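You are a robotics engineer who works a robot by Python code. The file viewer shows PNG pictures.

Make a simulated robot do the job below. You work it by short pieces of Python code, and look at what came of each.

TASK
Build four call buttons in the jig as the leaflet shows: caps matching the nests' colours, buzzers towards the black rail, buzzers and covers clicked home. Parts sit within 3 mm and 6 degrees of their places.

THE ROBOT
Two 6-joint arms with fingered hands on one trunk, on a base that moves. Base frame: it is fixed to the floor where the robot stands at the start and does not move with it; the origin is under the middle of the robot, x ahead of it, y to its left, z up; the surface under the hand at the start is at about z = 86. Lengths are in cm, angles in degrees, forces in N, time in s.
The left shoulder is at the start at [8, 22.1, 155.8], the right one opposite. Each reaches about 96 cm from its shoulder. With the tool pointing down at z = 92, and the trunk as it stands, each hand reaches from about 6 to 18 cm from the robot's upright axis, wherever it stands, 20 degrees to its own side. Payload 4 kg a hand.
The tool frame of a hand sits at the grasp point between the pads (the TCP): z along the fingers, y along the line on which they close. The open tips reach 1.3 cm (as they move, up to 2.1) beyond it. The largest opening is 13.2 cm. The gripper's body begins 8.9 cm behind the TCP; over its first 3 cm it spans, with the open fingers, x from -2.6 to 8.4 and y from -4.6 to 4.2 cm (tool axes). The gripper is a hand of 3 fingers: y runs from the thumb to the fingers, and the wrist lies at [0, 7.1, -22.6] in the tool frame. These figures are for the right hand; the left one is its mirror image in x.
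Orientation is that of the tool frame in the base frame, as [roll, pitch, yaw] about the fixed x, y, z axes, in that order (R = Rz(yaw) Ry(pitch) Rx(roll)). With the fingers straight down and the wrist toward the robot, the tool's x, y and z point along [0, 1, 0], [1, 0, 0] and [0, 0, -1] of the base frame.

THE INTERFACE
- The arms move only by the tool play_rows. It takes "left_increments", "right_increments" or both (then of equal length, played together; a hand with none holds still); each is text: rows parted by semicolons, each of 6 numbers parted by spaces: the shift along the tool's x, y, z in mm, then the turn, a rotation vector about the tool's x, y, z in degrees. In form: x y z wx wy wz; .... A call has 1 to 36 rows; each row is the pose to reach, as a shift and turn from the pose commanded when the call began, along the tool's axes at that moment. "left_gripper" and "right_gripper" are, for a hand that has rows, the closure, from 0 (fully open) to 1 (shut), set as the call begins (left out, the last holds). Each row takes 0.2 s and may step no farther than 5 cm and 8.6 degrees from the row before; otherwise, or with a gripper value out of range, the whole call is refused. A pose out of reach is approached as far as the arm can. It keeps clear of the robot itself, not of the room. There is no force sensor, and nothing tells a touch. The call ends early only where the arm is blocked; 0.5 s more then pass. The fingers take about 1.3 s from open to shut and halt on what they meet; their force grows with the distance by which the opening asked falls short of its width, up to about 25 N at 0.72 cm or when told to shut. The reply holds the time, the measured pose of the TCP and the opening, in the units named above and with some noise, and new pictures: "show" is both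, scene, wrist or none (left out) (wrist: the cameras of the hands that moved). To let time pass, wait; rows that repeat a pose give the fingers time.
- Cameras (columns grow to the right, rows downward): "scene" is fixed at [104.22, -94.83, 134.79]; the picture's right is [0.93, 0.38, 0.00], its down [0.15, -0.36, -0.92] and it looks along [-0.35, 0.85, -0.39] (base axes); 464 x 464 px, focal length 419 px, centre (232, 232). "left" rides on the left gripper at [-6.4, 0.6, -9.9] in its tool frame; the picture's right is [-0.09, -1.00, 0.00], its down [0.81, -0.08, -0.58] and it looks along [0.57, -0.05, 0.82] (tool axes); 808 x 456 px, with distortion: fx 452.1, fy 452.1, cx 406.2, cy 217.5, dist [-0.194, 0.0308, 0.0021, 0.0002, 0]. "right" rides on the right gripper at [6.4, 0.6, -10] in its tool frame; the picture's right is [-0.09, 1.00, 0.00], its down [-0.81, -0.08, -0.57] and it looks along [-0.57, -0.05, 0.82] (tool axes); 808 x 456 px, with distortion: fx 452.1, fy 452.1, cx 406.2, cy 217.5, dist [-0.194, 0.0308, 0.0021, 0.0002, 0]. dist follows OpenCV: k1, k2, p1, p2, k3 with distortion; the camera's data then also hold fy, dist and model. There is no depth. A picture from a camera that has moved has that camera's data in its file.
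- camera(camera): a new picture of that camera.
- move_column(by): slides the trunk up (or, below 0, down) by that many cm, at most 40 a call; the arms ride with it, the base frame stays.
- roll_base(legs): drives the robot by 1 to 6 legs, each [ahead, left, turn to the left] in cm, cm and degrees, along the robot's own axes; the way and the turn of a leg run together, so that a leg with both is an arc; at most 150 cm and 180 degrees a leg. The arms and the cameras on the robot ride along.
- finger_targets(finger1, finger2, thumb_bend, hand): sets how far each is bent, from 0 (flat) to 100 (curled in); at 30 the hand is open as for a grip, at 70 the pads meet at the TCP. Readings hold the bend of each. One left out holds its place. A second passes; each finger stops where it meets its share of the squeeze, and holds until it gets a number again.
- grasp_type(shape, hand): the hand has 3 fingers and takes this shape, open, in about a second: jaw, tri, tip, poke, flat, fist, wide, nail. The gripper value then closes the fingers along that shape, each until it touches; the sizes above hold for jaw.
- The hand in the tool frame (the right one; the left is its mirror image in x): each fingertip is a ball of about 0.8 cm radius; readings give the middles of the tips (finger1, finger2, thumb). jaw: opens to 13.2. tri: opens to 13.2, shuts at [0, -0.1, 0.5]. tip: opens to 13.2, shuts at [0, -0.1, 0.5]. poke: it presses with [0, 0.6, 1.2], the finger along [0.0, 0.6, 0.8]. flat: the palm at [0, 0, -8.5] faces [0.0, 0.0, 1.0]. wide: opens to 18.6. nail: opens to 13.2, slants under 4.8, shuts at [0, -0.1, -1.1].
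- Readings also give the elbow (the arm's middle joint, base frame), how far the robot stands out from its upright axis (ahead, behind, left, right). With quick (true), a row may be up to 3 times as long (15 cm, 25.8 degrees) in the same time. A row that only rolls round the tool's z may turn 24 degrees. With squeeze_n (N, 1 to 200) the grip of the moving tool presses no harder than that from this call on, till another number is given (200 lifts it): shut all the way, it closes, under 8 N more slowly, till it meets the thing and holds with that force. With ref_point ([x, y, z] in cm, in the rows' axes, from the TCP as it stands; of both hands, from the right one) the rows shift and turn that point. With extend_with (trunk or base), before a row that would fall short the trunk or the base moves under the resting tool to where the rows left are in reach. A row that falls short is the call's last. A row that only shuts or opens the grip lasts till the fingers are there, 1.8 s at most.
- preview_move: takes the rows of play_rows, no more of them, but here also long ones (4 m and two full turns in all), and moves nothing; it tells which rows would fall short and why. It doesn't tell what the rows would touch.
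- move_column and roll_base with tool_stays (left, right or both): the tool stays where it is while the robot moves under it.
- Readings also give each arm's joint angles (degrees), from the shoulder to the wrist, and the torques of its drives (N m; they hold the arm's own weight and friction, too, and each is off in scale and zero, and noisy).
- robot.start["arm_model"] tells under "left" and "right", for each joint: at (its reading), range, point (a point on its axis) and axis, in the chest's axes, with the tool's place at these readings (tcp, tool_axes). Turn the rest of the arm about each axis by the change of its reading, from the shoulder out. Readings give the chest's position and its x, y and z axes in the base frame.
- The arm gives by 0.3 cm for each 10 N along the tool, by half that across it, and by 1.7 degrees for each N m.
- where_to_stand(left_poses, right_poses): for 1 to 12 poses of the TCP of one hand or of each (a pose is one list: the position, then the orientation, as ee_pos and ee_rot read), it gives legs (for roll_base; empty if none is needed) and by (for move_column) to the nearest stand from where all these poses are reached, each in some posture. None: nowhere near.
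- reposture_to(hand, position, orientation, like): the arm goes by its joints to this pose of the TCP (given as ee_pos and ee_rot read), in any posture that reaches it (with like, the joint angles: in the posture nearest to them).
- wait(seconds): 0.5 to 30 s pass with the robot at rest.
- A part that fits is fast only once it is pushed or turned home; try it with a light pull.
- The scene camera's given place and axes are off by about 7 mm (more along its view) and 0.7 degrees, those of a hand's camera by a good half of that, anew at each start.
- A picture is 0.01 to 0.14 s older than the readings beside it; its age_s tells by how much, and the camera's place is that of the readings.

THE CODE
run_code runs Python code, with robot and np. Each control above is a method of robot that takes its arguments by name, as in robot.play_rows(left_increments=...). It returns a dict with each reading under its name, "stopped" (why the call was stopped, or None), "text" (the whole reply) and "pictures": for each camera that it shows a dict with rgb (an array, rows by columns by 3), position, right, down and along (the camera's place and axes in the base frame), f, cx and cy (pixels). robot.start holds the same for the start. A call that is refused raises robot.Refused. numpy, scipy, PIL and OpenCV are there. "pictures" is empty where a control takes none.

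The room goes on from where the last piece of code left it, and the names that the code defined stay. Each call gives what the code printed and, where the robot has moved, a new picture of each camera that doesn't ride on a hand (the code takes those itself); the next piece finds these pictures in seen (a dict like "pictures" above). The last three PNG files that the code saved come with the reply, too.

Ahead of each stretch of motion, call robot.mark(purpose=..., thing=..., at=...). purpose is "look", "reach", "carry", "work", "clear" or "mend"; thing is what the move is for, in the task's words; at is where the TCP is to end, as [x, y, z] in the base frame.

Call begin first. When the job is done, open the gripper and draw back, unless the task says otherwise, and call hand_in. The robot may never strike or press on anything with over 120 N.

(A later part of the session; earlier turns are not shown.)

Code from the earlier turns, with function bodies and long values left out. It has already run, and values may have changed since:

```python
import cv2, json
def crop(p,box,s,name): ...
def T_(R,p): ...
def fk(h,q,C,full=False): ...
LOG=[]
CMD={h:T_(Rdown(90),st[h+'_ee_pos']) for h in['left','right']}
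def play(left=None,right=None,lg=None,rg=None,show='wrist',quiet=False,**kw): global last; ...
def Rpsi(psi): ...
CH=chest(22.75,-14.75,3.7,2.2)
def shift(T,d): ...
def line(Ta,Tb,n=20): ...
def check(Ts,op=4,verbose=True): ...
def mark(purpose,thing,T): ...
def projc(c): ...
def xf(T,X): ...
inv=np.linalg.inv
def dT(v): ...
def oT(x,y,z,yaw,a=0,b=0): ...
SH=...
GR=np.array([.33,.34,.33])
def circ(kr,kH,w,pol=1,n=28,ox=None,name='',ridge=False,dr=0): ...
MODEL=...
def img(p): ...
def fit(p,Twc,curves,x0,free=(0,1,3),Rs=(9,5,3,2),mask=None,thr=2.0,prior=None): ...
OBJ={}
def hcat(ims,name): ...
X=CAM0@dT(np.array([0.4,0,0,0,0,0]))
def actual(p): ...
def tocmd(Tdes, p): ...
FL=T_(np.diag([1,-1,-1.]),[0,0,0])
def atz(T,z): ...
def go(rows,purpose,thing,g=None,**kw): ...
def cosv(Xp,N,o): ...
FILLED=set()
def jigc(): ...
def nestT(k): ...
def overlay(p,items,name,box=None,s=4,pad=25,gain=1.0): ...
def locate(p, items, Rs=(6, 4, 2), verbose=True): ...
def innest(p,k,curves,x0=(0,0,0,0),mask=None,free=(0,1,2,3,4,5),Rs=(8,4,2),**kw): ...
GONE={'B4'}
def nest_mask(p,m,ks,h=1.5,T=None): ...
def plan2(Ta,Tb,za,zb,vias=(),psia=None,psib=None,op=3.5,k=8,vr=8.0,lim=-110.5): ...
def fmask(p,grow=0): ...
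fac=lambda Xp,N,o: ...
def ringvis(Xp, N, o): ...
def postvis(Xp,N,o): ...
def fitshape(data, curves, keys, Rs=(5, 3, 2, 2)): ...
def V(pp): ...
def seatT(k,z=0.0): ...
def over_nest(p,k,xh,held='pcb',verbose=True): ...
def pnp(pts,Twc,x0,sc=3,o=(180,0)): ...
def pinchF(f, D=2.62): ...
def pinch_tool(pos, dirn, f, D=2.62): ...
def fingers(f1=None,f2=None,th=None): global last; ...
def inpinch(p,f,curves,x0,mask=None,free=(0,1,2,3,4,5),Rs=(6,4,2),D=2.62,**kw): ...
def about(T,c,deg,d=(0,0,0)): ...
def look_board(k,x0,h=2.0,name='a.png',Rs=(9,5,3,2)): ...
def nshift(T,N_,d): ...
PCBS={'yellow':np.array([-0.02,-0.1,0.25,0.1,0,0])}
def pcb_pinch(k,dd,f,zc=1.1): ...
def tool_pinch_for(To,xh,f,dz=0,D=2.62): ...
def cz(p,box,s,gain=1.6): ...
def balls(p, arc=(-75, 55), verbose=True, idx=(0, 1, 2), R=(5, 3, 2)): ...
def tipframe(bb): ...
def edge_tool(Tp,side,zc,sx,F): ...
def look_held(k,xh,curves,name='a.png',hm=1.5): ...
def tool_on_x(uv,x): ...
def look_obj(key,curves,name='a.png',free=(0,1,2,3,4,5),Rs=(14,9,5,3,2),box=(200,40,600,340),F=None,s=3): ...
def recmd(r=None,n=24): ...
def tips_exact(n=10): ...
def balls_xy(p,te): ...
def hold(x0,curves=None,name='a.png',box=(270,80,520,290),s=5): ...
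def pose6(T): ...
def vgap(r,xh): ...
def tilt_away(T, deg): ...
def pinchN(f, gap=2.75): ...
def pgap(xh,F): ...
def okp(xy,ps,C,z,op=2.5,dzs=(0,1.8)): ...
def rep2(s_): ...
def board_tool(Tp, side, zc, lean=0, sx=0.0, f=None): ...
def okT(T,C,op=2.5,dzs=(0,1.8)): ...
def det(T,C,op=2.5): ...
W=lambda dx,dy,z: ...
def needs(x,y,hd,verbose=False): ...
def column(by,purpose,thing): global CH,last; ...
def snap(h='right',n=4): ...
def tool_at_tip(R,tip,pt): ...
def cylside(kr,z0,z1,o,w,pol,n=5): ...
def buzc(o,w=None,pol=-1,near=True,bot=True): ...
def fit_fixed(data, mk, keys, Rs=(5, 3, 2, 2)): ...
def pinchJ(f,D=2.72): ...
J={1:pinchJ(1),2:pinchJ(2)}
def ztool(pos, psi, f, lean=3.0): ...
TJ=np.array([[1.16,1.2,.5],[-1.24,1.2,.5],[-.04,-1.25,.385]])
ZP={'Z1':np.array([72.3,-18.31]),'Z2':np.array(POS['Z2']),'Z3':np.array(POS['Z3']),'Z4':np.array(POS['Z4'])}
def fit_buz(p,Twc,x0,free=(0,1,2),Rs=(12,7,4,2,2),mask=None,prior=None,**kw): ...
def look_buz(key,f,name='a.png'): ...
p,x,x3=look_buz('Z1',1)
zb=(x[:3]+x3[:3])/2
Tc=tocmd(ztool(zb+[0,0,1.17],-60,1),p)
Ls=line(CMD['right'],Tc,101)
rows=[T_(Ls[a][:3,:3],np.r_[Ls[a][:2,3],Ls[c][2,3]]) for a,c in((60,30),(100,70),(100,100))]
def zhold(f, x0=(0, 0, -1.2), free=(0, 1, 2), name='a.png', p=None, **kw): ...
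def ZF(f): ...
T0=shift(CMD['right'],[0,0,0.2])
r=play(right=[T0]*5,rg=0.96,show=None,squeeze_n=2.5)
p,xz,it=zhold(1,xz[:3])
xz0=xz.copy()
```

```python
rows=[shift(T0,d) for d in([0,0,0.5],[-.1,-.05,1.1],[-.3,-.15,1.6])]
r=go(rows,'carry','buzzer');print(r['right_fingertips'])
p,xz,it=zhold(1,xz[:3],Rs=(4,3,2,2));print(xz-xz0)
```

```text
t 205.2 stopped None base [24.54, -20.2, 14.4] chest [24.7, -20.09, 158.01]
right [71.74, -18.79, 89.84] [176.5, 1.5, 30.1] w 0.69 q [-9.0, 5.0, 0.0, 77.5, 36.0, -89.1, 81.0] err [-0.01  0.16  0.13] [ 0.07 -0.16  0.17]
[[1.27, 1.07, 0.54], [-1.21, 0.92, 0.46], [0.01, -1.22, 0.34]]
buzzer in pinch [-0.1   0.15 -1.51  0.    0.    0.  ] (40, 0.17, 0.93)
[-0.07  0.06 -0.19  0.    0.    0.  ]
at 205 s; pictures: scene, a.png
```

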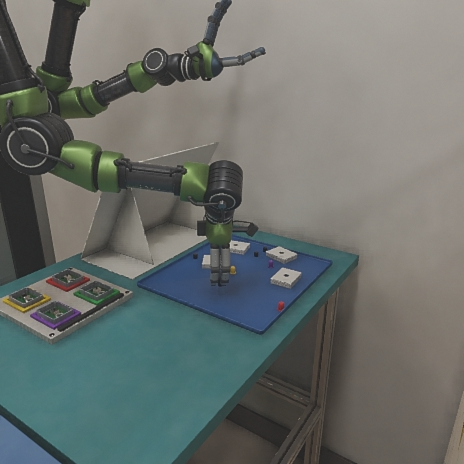

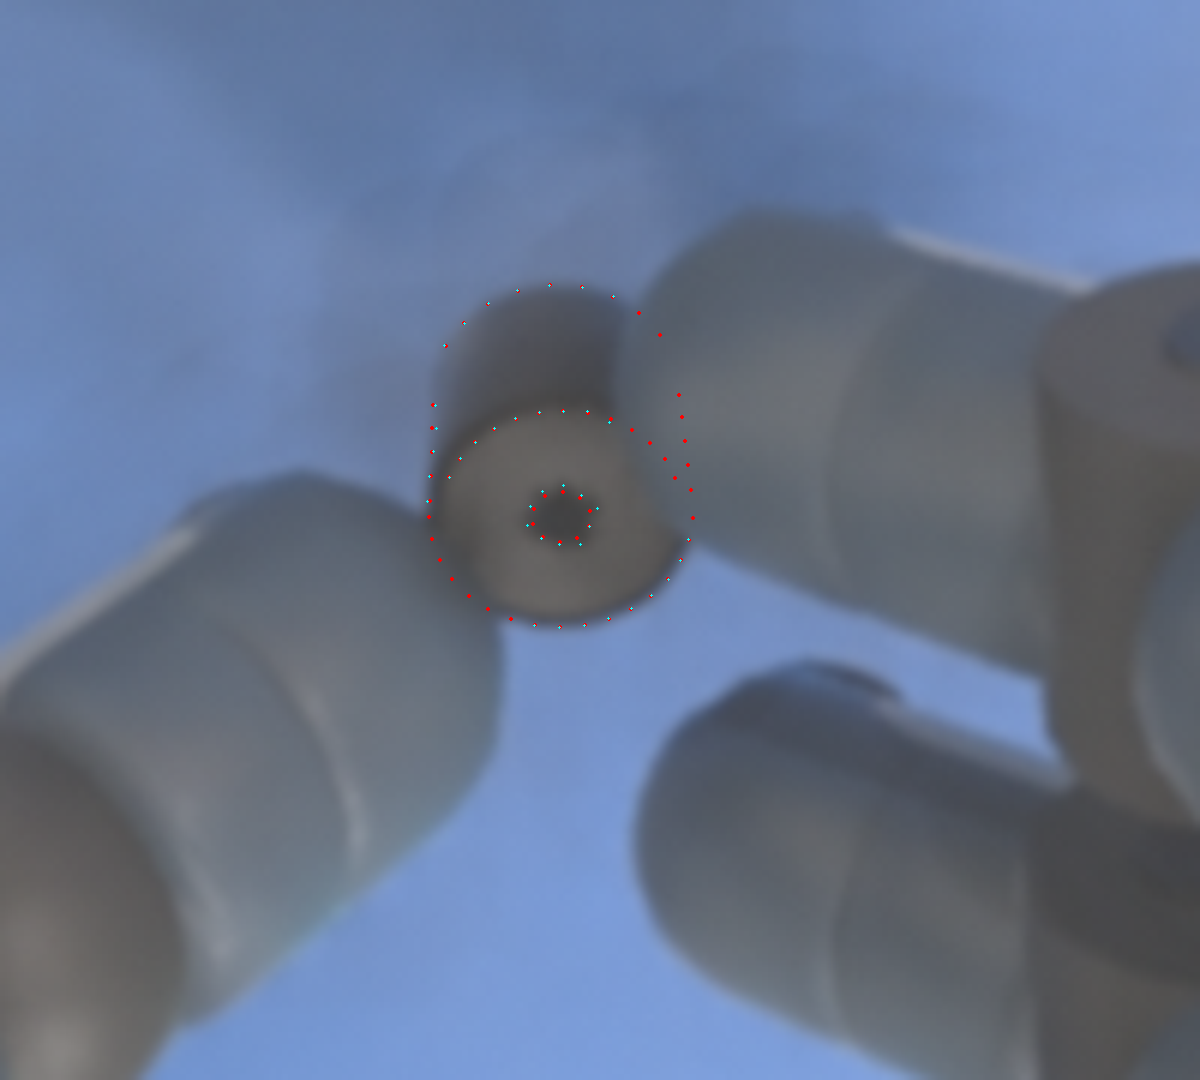

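```python
p,xz,it=zhold(1,[-0.04,0.1,-1.36],free=(0,1),Rs=(3,2),p=p,name=None)
def ringT(k):return nestT(k)@oT(*PCBS[k][:4])@T_(np.eye(3),[SH['rx'],0,0])
def ztool_for(k,xz,f,psi,zb,d=(0,0)):
    # tool pose with the held buzzer's foot zb above the board's underside, over the ring
    c=xf(ringT(k),[d[0],d[1],zb])[0];T=ztool(c,psi,f);return shift(T,c-xf(T@ZF(f),xz[:3])[0])
Tb=ztool_for('green',xz,1,-102,1.05);print(Tb[:3,3],xf(inv(nestT('green'))@Tb,TJ))
rows,ok=plan2(CMD['right'],Tb,90.0,91.5,vias=[(61,-25,91.3,-80)],op=1.5,vr=8.0);print(ok);assert ok
print([(tuple(T[:2,3].round().astype(int).tolist()),round(float(xf(T@ZF(1),xz[:3])[0][2]-87.55),1)) for T in rows])
```

```text
buzzer in pinch [-0.02  0.11 -1.36  0.    0.    0.  ] (40, 0.42, 0.93)
[ 49.22 -31.44  90.61] [[ 2.15 -1.14  2.6 ]
 [-0.25 -1.14  2.66]
 [ 0.94  1.31  2.6 ]]
rows 10 joint margin 15.1 stand clear 5.5 max dq [2. 7. 0. 7. 0. 5. 4.] tilt 4 
 low z [88.8 89.1 89.5 89.9 90.  90.1 90.2 90.2 90.  89.3] 
 q end [  1. -39.   0. 113.  38. -64. 102.]
True
[((71, -19), 0.7), ((69, -20), 1.0), ((67, -22), 1.4), ((63, -24), 1.8), ((60, -26), 2.0), ((57, -27), 2.0), ((54, -29), 2.1), ((51, -30), 2.1), ((49, -31), 1.9), ((49, -31), 1.2)]
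at 205 s; pictures: none, as the robot has not moved
```

```python
GONE.add('Z1')
r=go(rows,'carry','buzzer');print(r['right_fingertips'])
def look_z(k,f,xz,name='a.png',held=True,w=None,free=(0,1)):
    p=snap(n=8);m=fmask(p)
    locate(p,[(oT(*OBJ['jig']),jigc(),nest_mask(p,m.copy(),FILLED,1.6))])
    Fp=ZF(f);Tpc=inv(Fp)@X
    xz2,itz,q_=fit_buz(p,Tpc,xz[:3],free=free,Rs=(5,3,2,2),w=np.array([-.3,1,-.3]) if w is None else w,bot=False);print('buzzer in pinch',xz2,q_)
    m2=m.copy();t=np.linspace(0,2*np.pi,16);cyl=np.array([(.66*np.cos(a),.66*np.sin(a),z) for a in t for z in(-.05,1.2)])
    cv2.fillConvexPoly(m2,cv2.convexHull(projc(xf(itz[0],cyl)).astype(np.int32)),1)
    xb,itb,qb=innest(p,k,MODEL['pcb'],x0=PCBS[k][:4],mask=m2,free=(0,1,3),Rs=(4,3,2));print('board',xb,qb)
    Tr=nestT(k)@oT(*xb)@T_(np.eye(3),[SH['rx'],0,0]);Rel=inv(Tr)@actual(p)@Fp@oT(*xz2);print('buzzer foot from ring',Rel[:3,3],'tilt',np.degrees(Rel[:2,2]))
    print('tips in nest',xf(inv(nestT(k))@actual(p),np.array(p['r']['right_fingertips'])-[.04,0,0]).round(2).tolist())
    overlay(p,[itz,itb],name,box=(270,50,530,280),s=5,gain=1.3);return p,xz2,xb
p,xz2,xb=look_z('green',1,xz)
```

```text
t 208.3 stopped None base [24.54, -20.2, 14.4] chest [24.67, -20.27, 158.08]
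right [49.01, -31.14, 90.79] [176.5, 1.8, -12.0] w 0.69 q [0.7, -39.2, 0.0, 113.5, 37.6, -63.6, 102.3] err [-0.21  0.3   0.18] [-0.   -0.18  0.02]
[[1.27, 1.07, 0.54], [-1.21, 0.92, 0.46], [0.01, -1.22, 0.34]]
located [ 49.08 -31.27  90.82] psi -101.86 tilt [-2.61 -3.06] vs meas [ 0.1   0.04  0.05 -0.01 -0.08 -0.02] vs cmd [-0.13  0.17  0.21] 87 med 0.15
buzzer in pinch [-0.02  0.09 -1.36  0.    0.    0.  ] (23, 0.22, 0.74)
board [-0.05  0.1   0.19  0.69  0.    0.  ] (36, 0.14, 1.0)
buzzer foot from ring [-0.13  0.19  1.26] tilt [0.3  0.03]
tips in nest [[2.05, -0.87, 2.75], [-0.43, -0.72, 2.91], [0.78, 1.42, 2.85]]
at 208 s; pictures: scene, a.png
```

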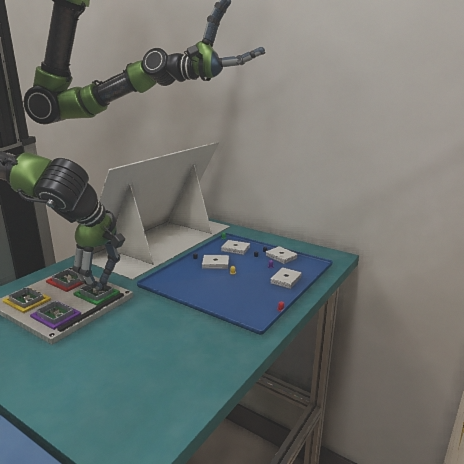

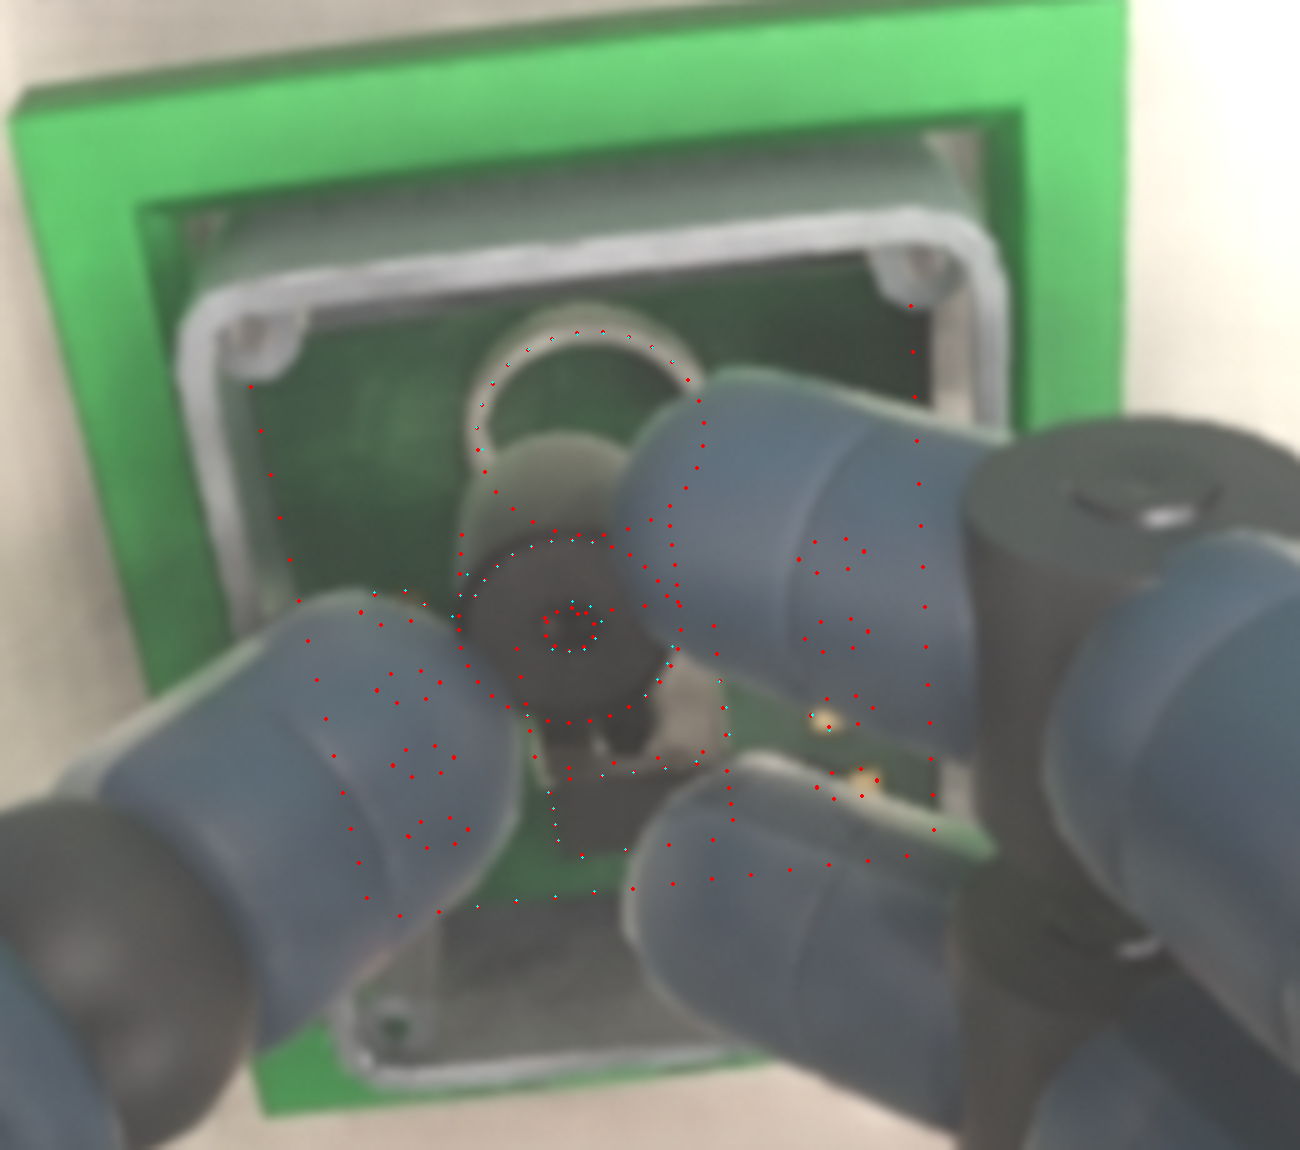

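```python
PCBS['green'][:4]=[-0.04,0.11,0.19,0.8];xz=xz2.copy()
def zmove(k,f,psi,xz,p,zb,d=(0,0),lift=0.45,purpose='carry'):
    Tc=tocmd(ztool_for(k,xz,f,psi,zb,d),p);z0=CMD['right'][2,3]
    return go([atz(Tc,Tc[2,3]+lift*(z0-Tc[2,3])),Tc],purpose,'buzzer')
r=zmove('green',1,-102,xz,p,0.62)
p,xz2,xb=look_z('green',1,xz)
```

```text
t 209.0 stopped None base [24.54, -20.2, 14.4] chest [24.68, -20.26, 158.08]
right [49.21, -31.29, 90.35] [176.5, 1.9, -12.0] w 0.69 q [1.9, -38.9, 0.0, 112.5, 37.9, -63.8, 101.0] err [-0.1   0.35  0.38] [-0.04 -0.57  0.01]
located [ 49.19 -31.47  90.33] psi -101.86 tilt [-2.67 -3.08] vs meas [ 0.04  0.03  0.05  0.01 -0.08 -0.  ] vs cmd [-0.12  0.17  0.36] 89 med 0.15
buzzer in pinch [-0.02  0.1  -1.36  0.    0.    0.  ] (24, 0.57, 0.83)
board [-0.05  0.09  0.19  0.68  0.    0.  ] (26, 0.22, 1.0)
buzzer foot from ring [0.01 0.03 0.77] tilt [0.36 0.07]
tips in nest [[2.19, -1.04, 2.27], [-0.29, -0.89, 2.42], [0.92, 1.25, 2.37]]
at 209 s; pictures: scene, a.png
```

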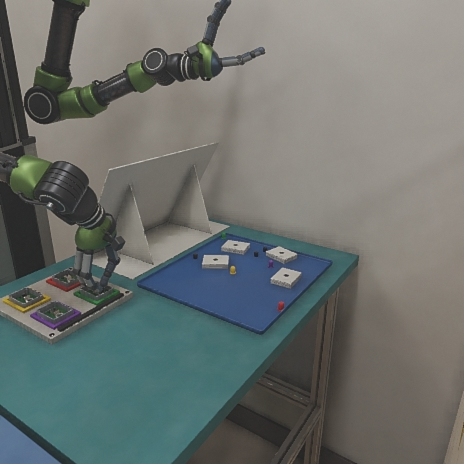

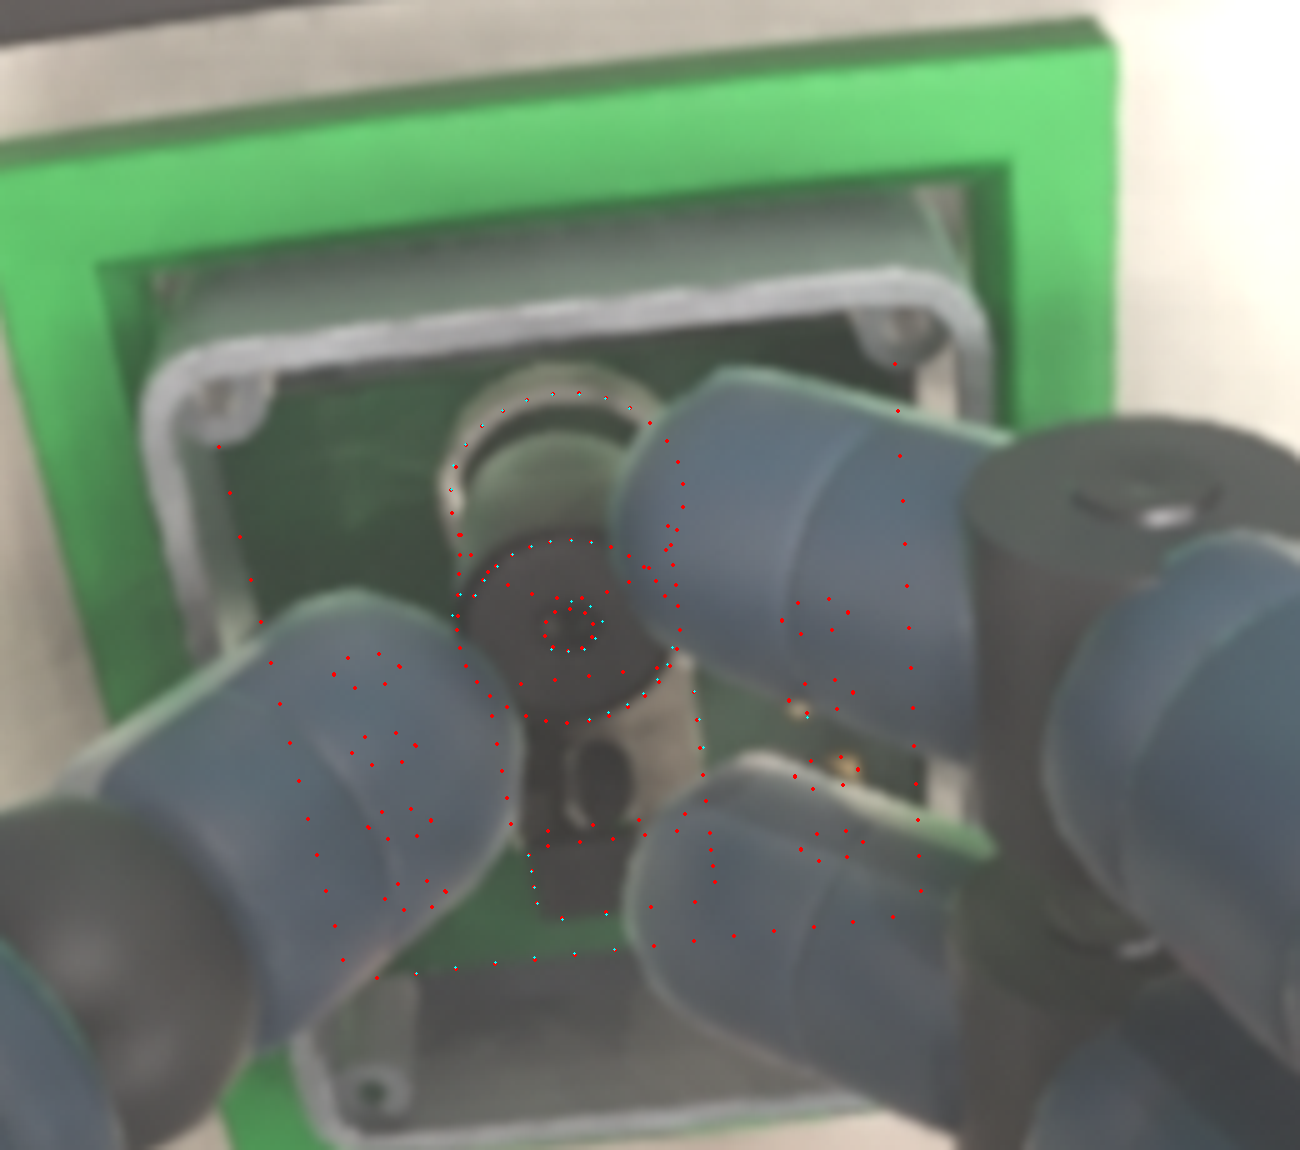

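```python
r=zmove('green',1,-102,xz,p,0.33,d=(0.01,0.02))
p,xz2,xb=look_z('green',1,xz)
```

```text
t 209.8 stopped None base [24.54, -20.2, 14.4] chest [24.65, -20.26, 158.08]
right [49.25, -31.41, 89.93] [176.3, 1.3, -12.0] w 0.72 q [0.8, -38.9, 0.0, 111.8, 37.7, -62.1, 101.1] err [-0.06  0.21  0.4 ] [-0.31 -0.33  0.04]
located [ 49.2  -31.42  89.93] psi -101.89 tilt [-2.05 -3.36] vs meas [-0.    0.05  0.06  0.02 -0.08 -0.02] vs cmd [-0.11  0.2   0.4 ] 91 med 0.16
buzzer in pinch [-0.03  0.09 -1.36  0.    0.    0.  ] (28, 0.43, 0.71)
board [-0.08  0.16  0.19  0.01  0.    0.  ] (22, 0.23, 0.95)
buzzer foot from ring [0.05 0.01 0.37] tilt [-0.32  0.22]
tips in nest [[2.2, -0.99, 1.88], [-0.28, -0.84, 2.0], [0.98, 1.22, 1.94]]
at 210 s; pictures: scene, a.png
```

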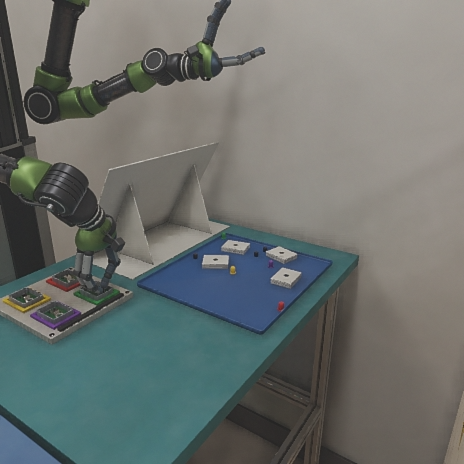

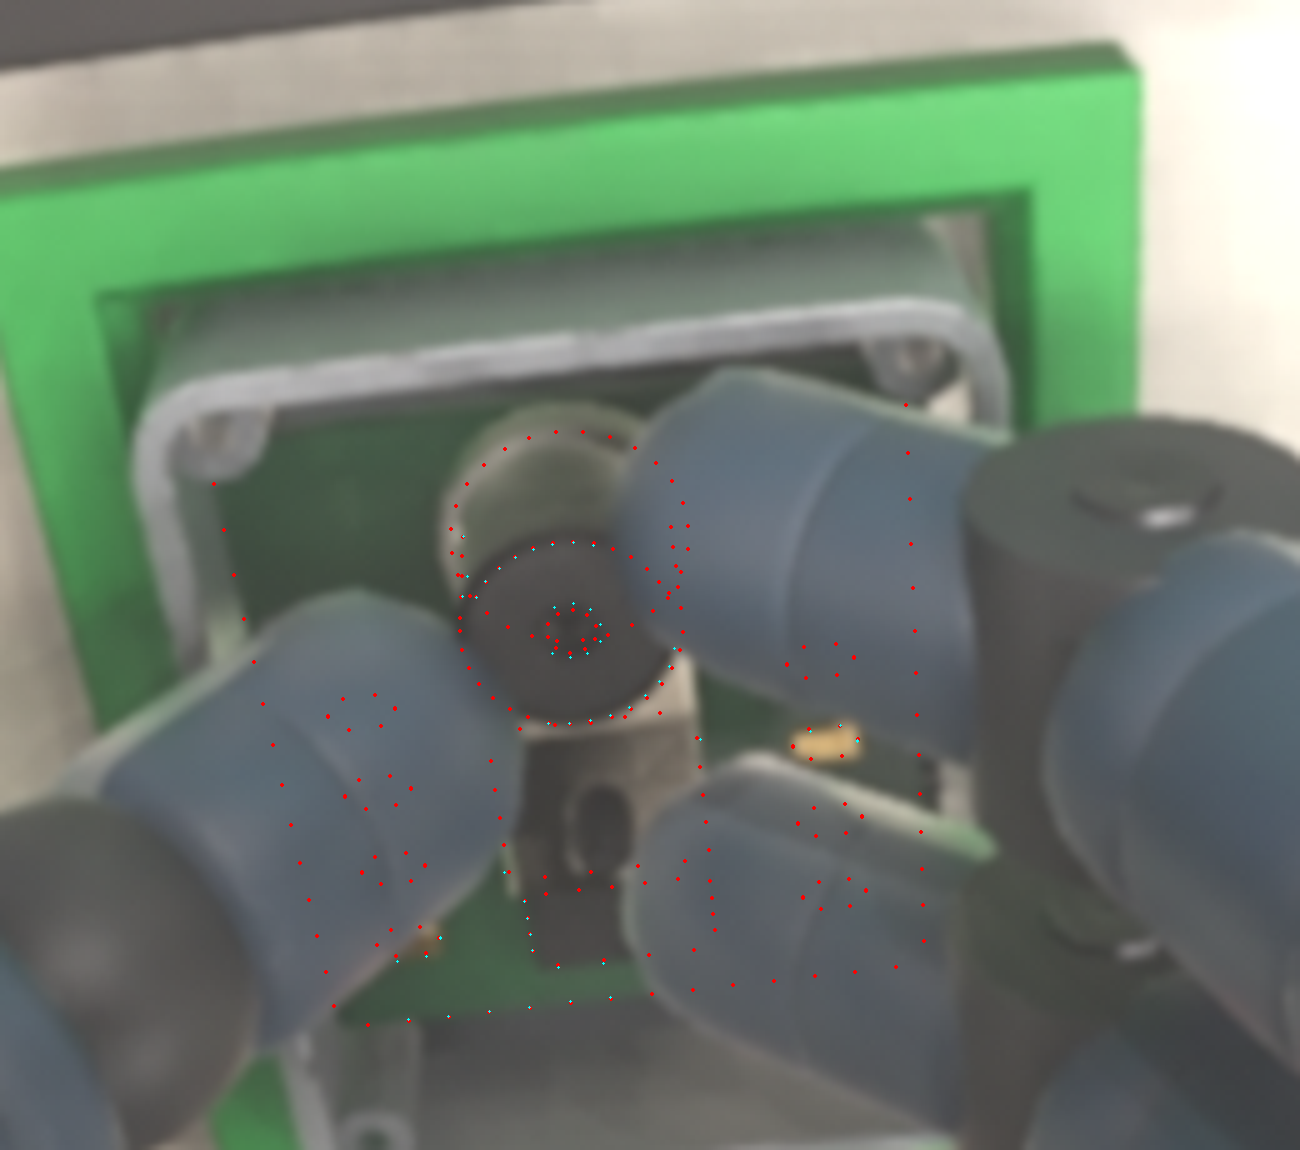

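```python
T0=CMD['right'].copy()
rows=[T0,T0,shift(T0,[0,0,0.3]),shift(T0,[0,0,0.8]),shift(T0,[0,0,1.1])]
r=go(rows,'clear','buzzer',g=0.915,squeeze_n=12);print(r['right_fingertips'])
def top_only(o,pol):
    return [c for c in circ('zr2','zH',GR,pol=0,n=32,name='top')]+circ('zh','zH',GR,pol=-1,n=10,name='hole')
p=snap(n=10);m=fmask(p);locate(p,[(oT(*OBJ['jig']),jigc(),nest_mask(p,m.copy(),FILLED,1.6))])
xb,itb,qb=innest(p,'green',MODEL['pcb'],x0=PCBS['green'][:4],mask=m,free=(0,1,3),Rs=(4,3,2));print('board',xb,qb)
Tr=nestT('green')@oT(*xb)@T_(np.eye(3),[SH['rx'],0,0])
its=[(inv(V(p))@Tr@oT(0,0,z,0),circ('zr','zH',GR,n=20),None) for z in(0.16,0.41)]
overlay(p,its+[itb],'a.png',box=(330,70,470,220),s=7,gain=1.5);crop(dict(rgb=np.clip(img(p)*1.5,0,255)),(330,70,470,220),7,'b.png')
```

```text
t 211.4 stopped None base [24.54, -20.2, 14.4] chest [24.68, -20.28, 158.08]
right [49.16, -31.12, 91.14] [176.3, 1.3, -12.0] w 1.14 q [0.3, -39.5, 0.0, 114.0, 37.2, -63.0, 102.6] err [-0.15  0.5   0.51] [-0.31 -0.33  0.04]
[[1.19, 1.35, 0.5], [-1.19, 1.32, 0.55], [-0.03, -1.46, 0.42]]
located [ 49.23 -31.33  91.01] psi -101.91 tilt [-2.03 -3.32] vs meas [ 0.02  0.1   0.12  0.02 -0.03 -0.01] vs cmd [-0.08  0.29  0.38] 89 med 0.14
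board [-0.08  0.16  0.19 -0.04  0.    0.  ] (52, 0.32, 0.87)
at 211 s; pictures: scene, a.png, b.png
```

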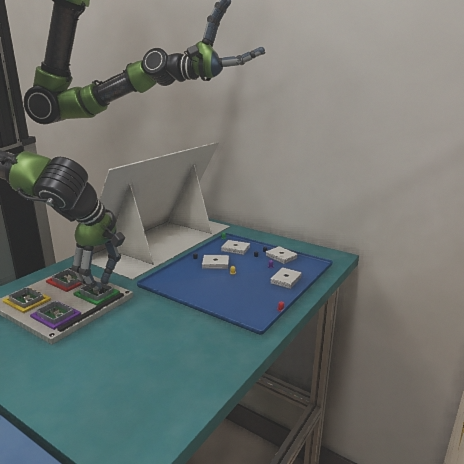

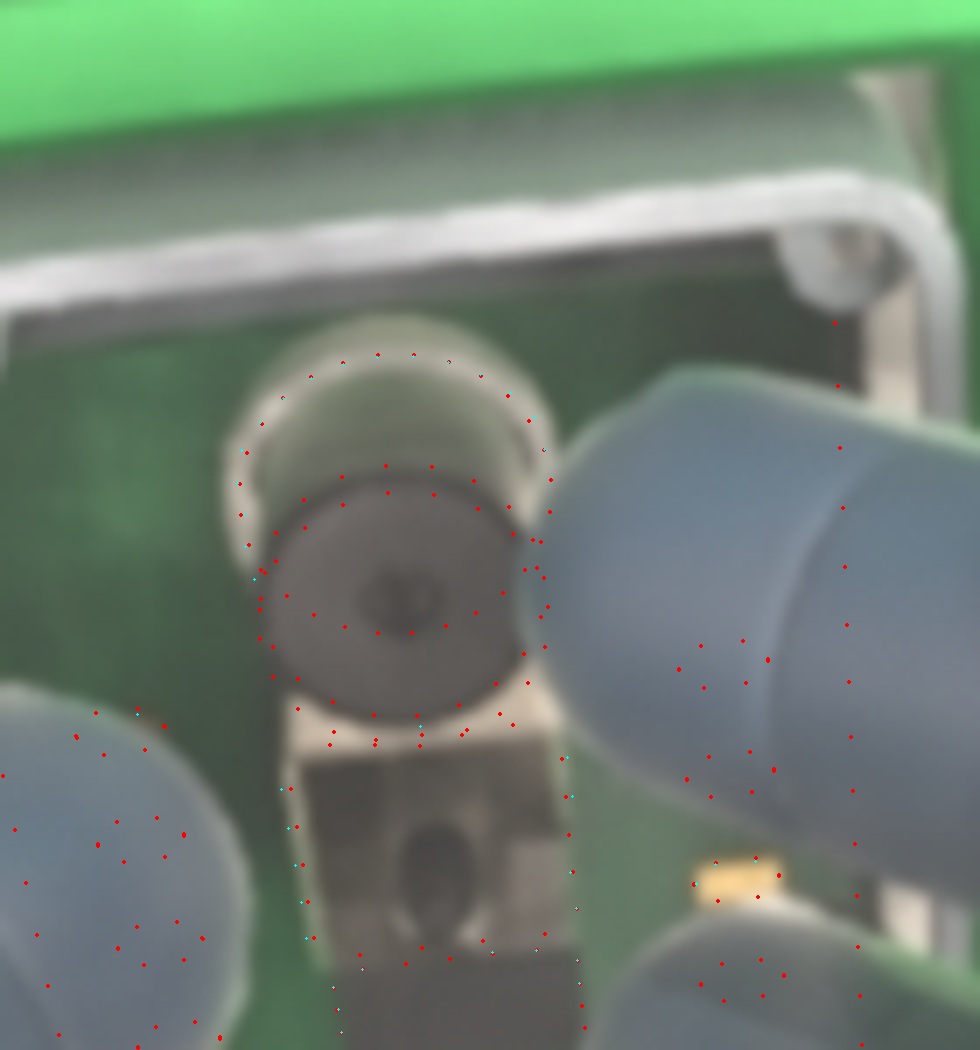

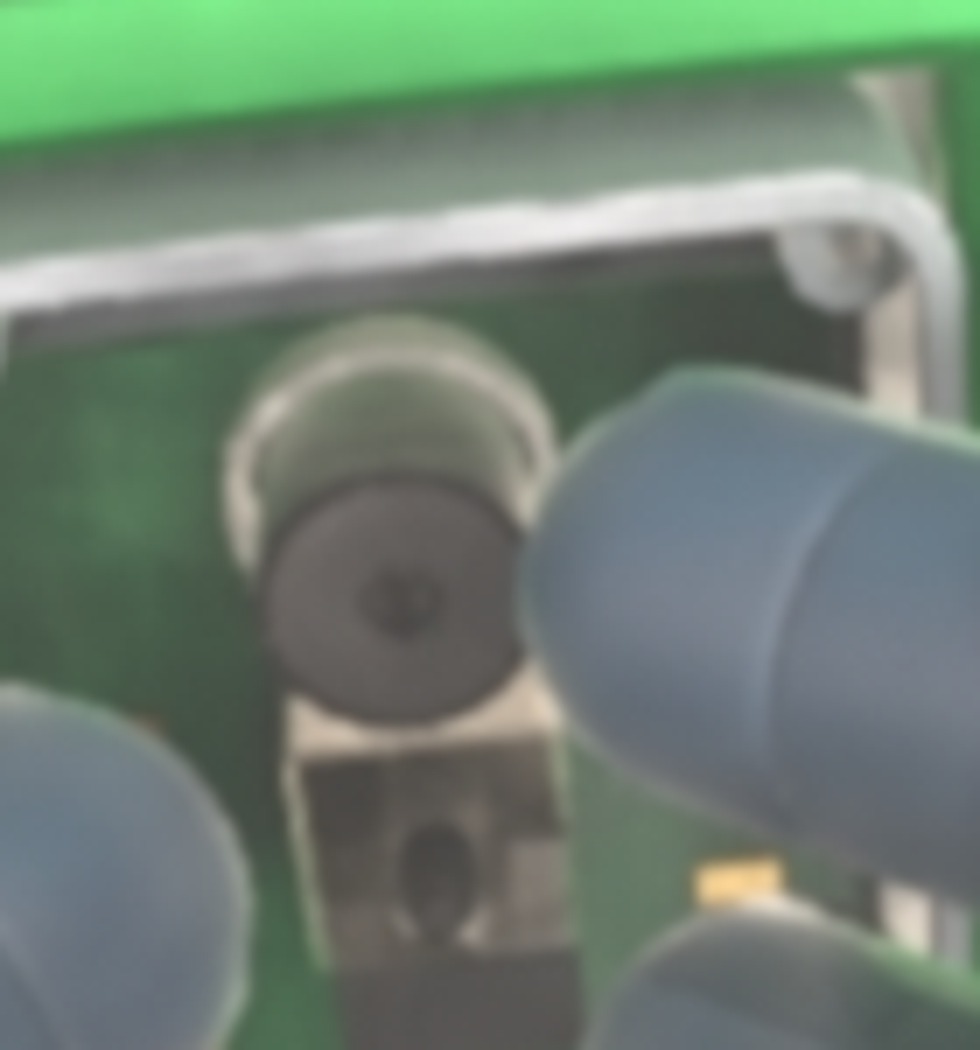

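```python
PCBS['green'][:4]=xb[:4]
def ztop(p,k,xb,z0=0.2,name=None):
    # height of the buzzer's foot above the board's underside, taking it as centred in the ring
    Tr=nestT(k)@oT(*xb[:4])@T_(np.eye(3),[SH['rx'],0,0]);Twc=inv(Tr)@V(p);m=fmask(p)
    cs=[dict(c,vis=lambda A,N,o:cosv(A,N,o)<-0.1) for c in circ('zr','zH',GR,pol=0,n=40,name='far')]+circ('zh','zH',GR,pol=-1,n=12,name='hole')+[dict(c,vis=lambda A,N,o:cosv(A,N,o)>0.2) for c in circ('zr','zH',GR,pol=0,n=40,name='near',dr=-0.02)]
    x,obs,q_=fit(p,Twc,cs,[0,0,z0,0],free=(1,2),mask=m,Rs=(4,2.5,2),thr=1.0);print('buzzer foot: y %.3f z %.3f'%(x[1],x[2]),q_)
    it=(inv(Twc)@oT(*x),cs,obs)
    if name:overlay(p,[it],name,s=8,pad=35,gain=1.5)
    return x
x_before=ztop(p,'green',xb,name='b.png');pZ0=p
TH=np.array([-0.04,-2.1,0.4])
def thumb_at(k,psi,z,d=(0,0)):
    return tool_at_tip(Rpsi(psi),TH,xf(ringT(k),[d[0],d[1],z])[0])
zc=x_before[2]+1.15+0.98
rows=[tocmd(thumb_at('green',-102,z),p) for z in(zc+.5,zc+.45,zc+.1)]
rows[0]=line(CMD['right'],rows[0],4)[2]
rows+=[tocmd(thumb_at('green',-102,zc-d),p) for d in(0.15,0.4,0.6,0.6)]
check(rows,2.4)
r=go(rows,'work','buzzer',g=0.81,squeeze_n=200);print(r['right_fingertips'],r['right_joint torques'])
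p=snap(n=8);m=fmask(p);locate(p,[(oT(*OBJ['jig']),jigc(),nest_mask(p,m.copy(),FILLED,1.6))])
print('tips from ring',xf(inv(ringT('green'))@actual(p),np.array(r['right_fingertips'])-[.04,0,0]).round(2).tolist(),'zc',zc)
crop(dict(rgb=np.clip(img(p)*1.4,0,255)),(230,60,530,280),4,'a.png')
```

```text
buzzer foot: y -0.038 z 0.234 (38, 0.56, 0.66)
rows 7 joint margin -4.0 stand clear 7.1 max dq [7. 0. 0. 1. 1. 4. 6.] tilt 1 
 low z [89.4 89.3 88.9 88.7 88.4 88.2 88.2] 
 q end [ 20. -40.   0. 110.  43. -71.  82.]
Traceback (most recent call last):
  File "code167", line 19, in <module>
    r=go(rows,'work','buzzer',g=0.81,squeeze_n=200);print(r['right_fingertips'],r['right_joint torques'])
  File "code28", line 19, in go
    assert 'every row is in reach' in pv,pv
           ^^^^^^^^^^^^^^^^^^^^^^^^^^^^^
AssertionError: right hand would fall short: row 2, 3, 4, 5, 6, 7 (row 2: the arm would meet the robot's body; short by 0.7 cm and 1.0 degrees; no clear posture reaches the last pose from here; it does with the base 10.0 cm ahead and 0.0 to the left; it does with the tool turned by [-3.0, -15.0, 0.0] degrees about the base axes; with extend_with the robot looks for a place from which the rows are in reach)
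right fingertips at the last pose, as now bent (base frame): [[50.1, -35.0, 89.3], [47.8, -34.5, 89.3], [49.5, -32.1, 89.4]]
at 211 s; pictures: scene, b.png
```

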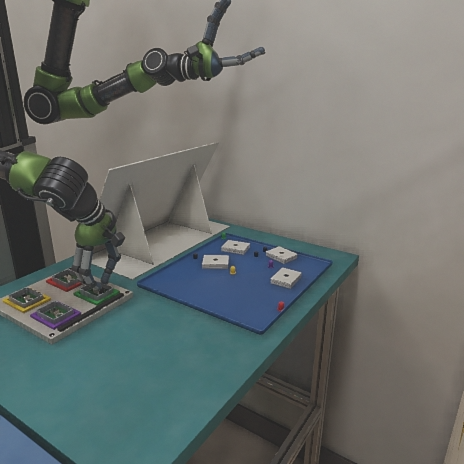

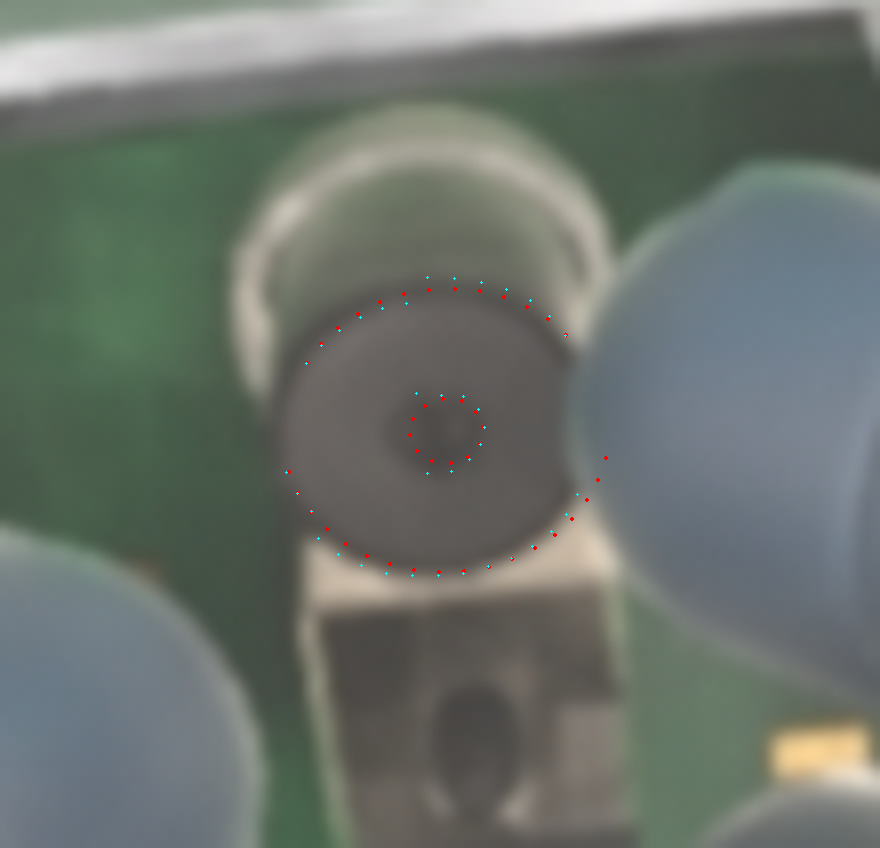

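```python
def thumb_at(k,psi,z,tilt=9,th=(-0.04,-1.46,0.4),d=(0,0)):
    R=(T_(Rpsi(psi),[0,0,0])@dT([0,0,0,-tilt,0,0]))[:3,:3];back=-0.15*Rpsi(psi)[:,1]
    return tool_at_tip(R,th,xf(ringT(k),[d[0],d[1],z])[0]+back)
p=pZ0
T1=tocmd(thumb_at('green',-102,zc+.45),p);print(xf(inv(ringT('green'))@thumb_at('green',-102,zc),[[1.16,1.35,.5],[-1.24,1.35,.5],[-.04,-1.46,.4]]))
rows=[line(CMD['right'],T1,3)[1],T1]+[tocmd(thumb_at('green',-102,zc-d),p) for d in(-0.1,0.15,0.4,0.6,0.6)]
print(check(rows,1.5))
r=go(rows,'work','buzzer',squeeze_n=200);print(r['right_fingertips'],r['right_joint torques'])
p=snap(n=8);m=fmask(p);locate(p,[(oT(*OBJ['jig']),jigc(),nest_mask(p,m.copy(),FILLED,1.6))])
print('tips from ring',xf(inv(ringT('green'))@actual(p),np.array(r['right_fingertips'])-[.04,0,0]).round(2).tolist(),'zc',zc)
crop(dict(rgb=np.clip(img(p)*1.4,0,255)),(230,60,530,280),4,'a.png')
```

```text
[[ 1.21 -2.64  2.7 ]
 [-1.19 -2.64  2.7 ]
 [-0.    0.15  2.36]]
rows 7 joint margin 16.5 stand clear 6.0 max dq [2. 0. 0. 1. 4. 0. 3.] tilt 9 
 low z [89.4 89.4 89.  88.8 88.5 88.3 88.3] 
 q end [ -3. -38.   0. 112.  31. -61. 106.]
True
t 213.4 stopped None base [24.54, -20.19, 14.4] chest [24.54, -20.11, 158.14]
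right [49.47, -32.41, 90.59] [171.7, -0.2, -12.1] w 1.11 q [-2.9, -38.9, 0.0, 113.7, 31.3, -61.5, 107.3] err [-0.03  0.56  0.84] [ 0.41 -0.15  0.17]
[[1.19, 1.35, 0.5], [-1.21, 1.4, 0.46], [-0.04, -1.25, 0.29]] [2.01, -11.15, -0.19, -0.85, -1.13, -0.12, -0.14]
located [ 49.56 -32.51  90.61] psi -102.04 tilt [-1.59 -8.15] vs meas [ 0.05  0.06  0.02  0.01 -0.04 -0.03] vs cmd [0.06 0.46 0.86] 90 med 0.16
tips from ring [[1.3, -2.44, 2.57], [-1.1, -2.49, 2.61], [0.07, 0.16, 2.4]] zc 2.364078525636928
at 213 s; pictures: scene, a.png
```

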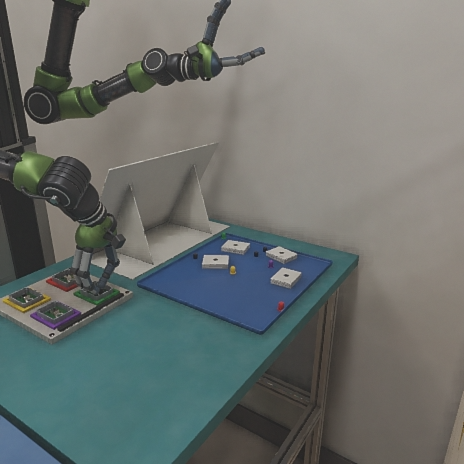

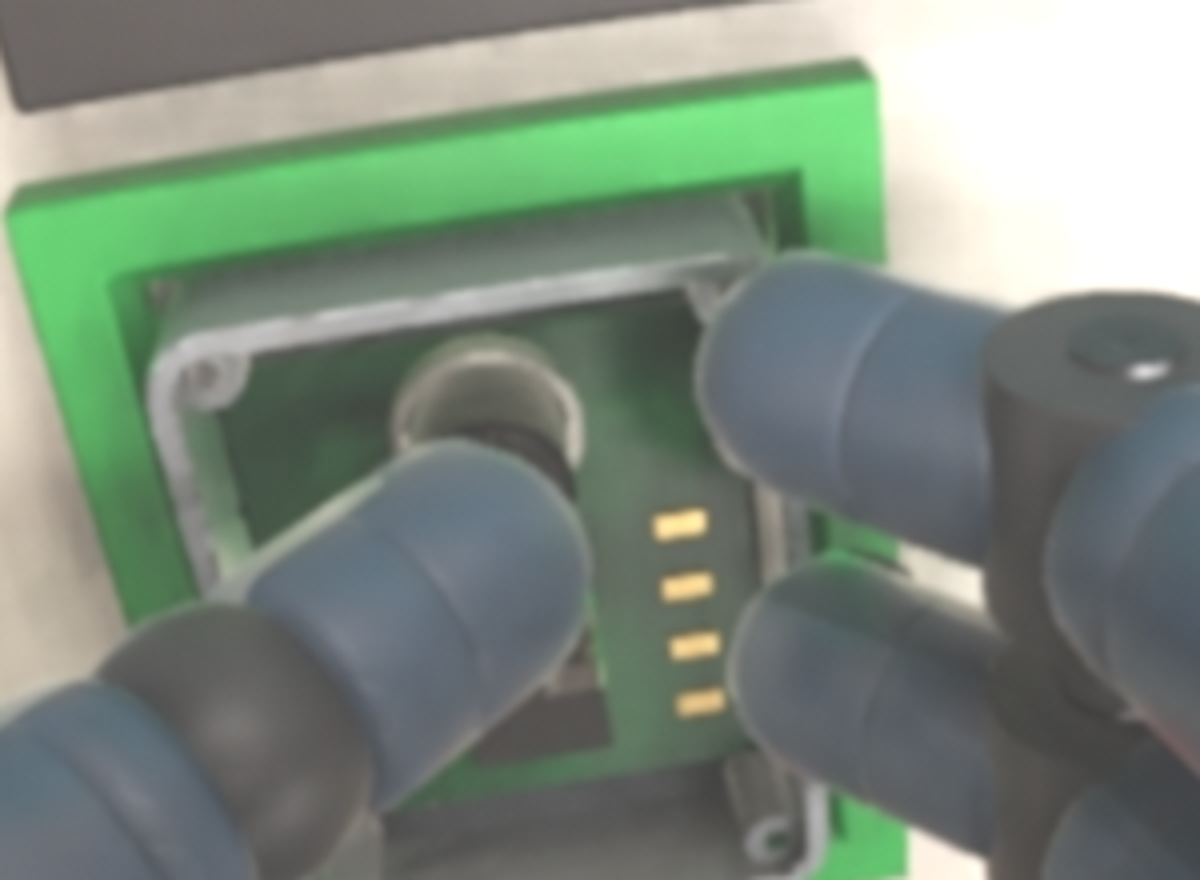

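```python
def force(r1,r0):
    q=np.array(r1['right_joint angles']);T,pts,axs,_=fk('right',q,CH,True);d=np.array(r1['right_joint torques'])-np.array(r0['right_joint torques'])
    Jv=np.array([np.cross(axs[i],T[:3,3]-pts[i])/100 for i in(0,1,3,4,5,6)]);F=np.linalg.lstsq(Jv,-np.delete(d,2),rcond=None)[0];print('dtau',d.round(2),'F',F.round(1),'Jz',Jv[:,2].round(3));return F
for r0 in[LOG[-2][0],LOG[-3][0],LOG[-4][0]]:force(r,r0)
pZ1=p
xb1,itb,qb=innest(p,'green',MODEL['pcb'],x0=PCBS['green'][:4],mask=m,free=(0,1,2,3),Rs=(4,3,2));print('board',xb1,qb)
def zcmp(p,k,xb,name,zs=(0.16,0.26),s=12,g=1.6):
    Tr=nestT(k)@oT(*xb[:4])@T_(np.eye(3),[SH['rx'],0,0]);c=projc(xf(inv(V(p))@Tr,[0,0,.9]))[0].astype(int)
    its=[(inv(V(p))@Tr@oT(0,0,z,0),circ('zr','zH',GR,n=24),None) for z in zs]+[(inv(V(p))@Tr,circ('rr','rh',GR,n=24),None)]
    return overlay(p,its,name,box=(c[0]-35,c[1]-40,c[0]+35,c[1]+35),s=s,gain=g)
hcat([zcmp(pZ0,'green',xb,None),zcmp(p,'green',xb1,None)],'a.png')
```

```text
dtau [ 1.09 -3.86 -0.52 -5.61 -1.54 -0.34  0.05] F [ 0.9  6.7 13.4] Jz [ 0.    0.14  0.34  0.03  0.01 -0.  ]
dtau [ 0.55 -4.51 -0.29 -5.73 -1.49 -0.46  0.05] F [ 2.2  6.1 12.8] Jz [ 0.    0.14  0.34  0.03  0.01 -0.  ]
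dtau [ 0.75 -4.65  0.03 -5.15 -1.65 -0.41  0.  ] F [ 2.4  7.5 10.5] Jz [ 0.    0.14  0.34  0.03  0.01 -0.  ]
board [-0.05  0.02  0.18 -0.46  0.    0.  ] (76, 0.25, 0.99)
at 213 s; pictures: a.png
```

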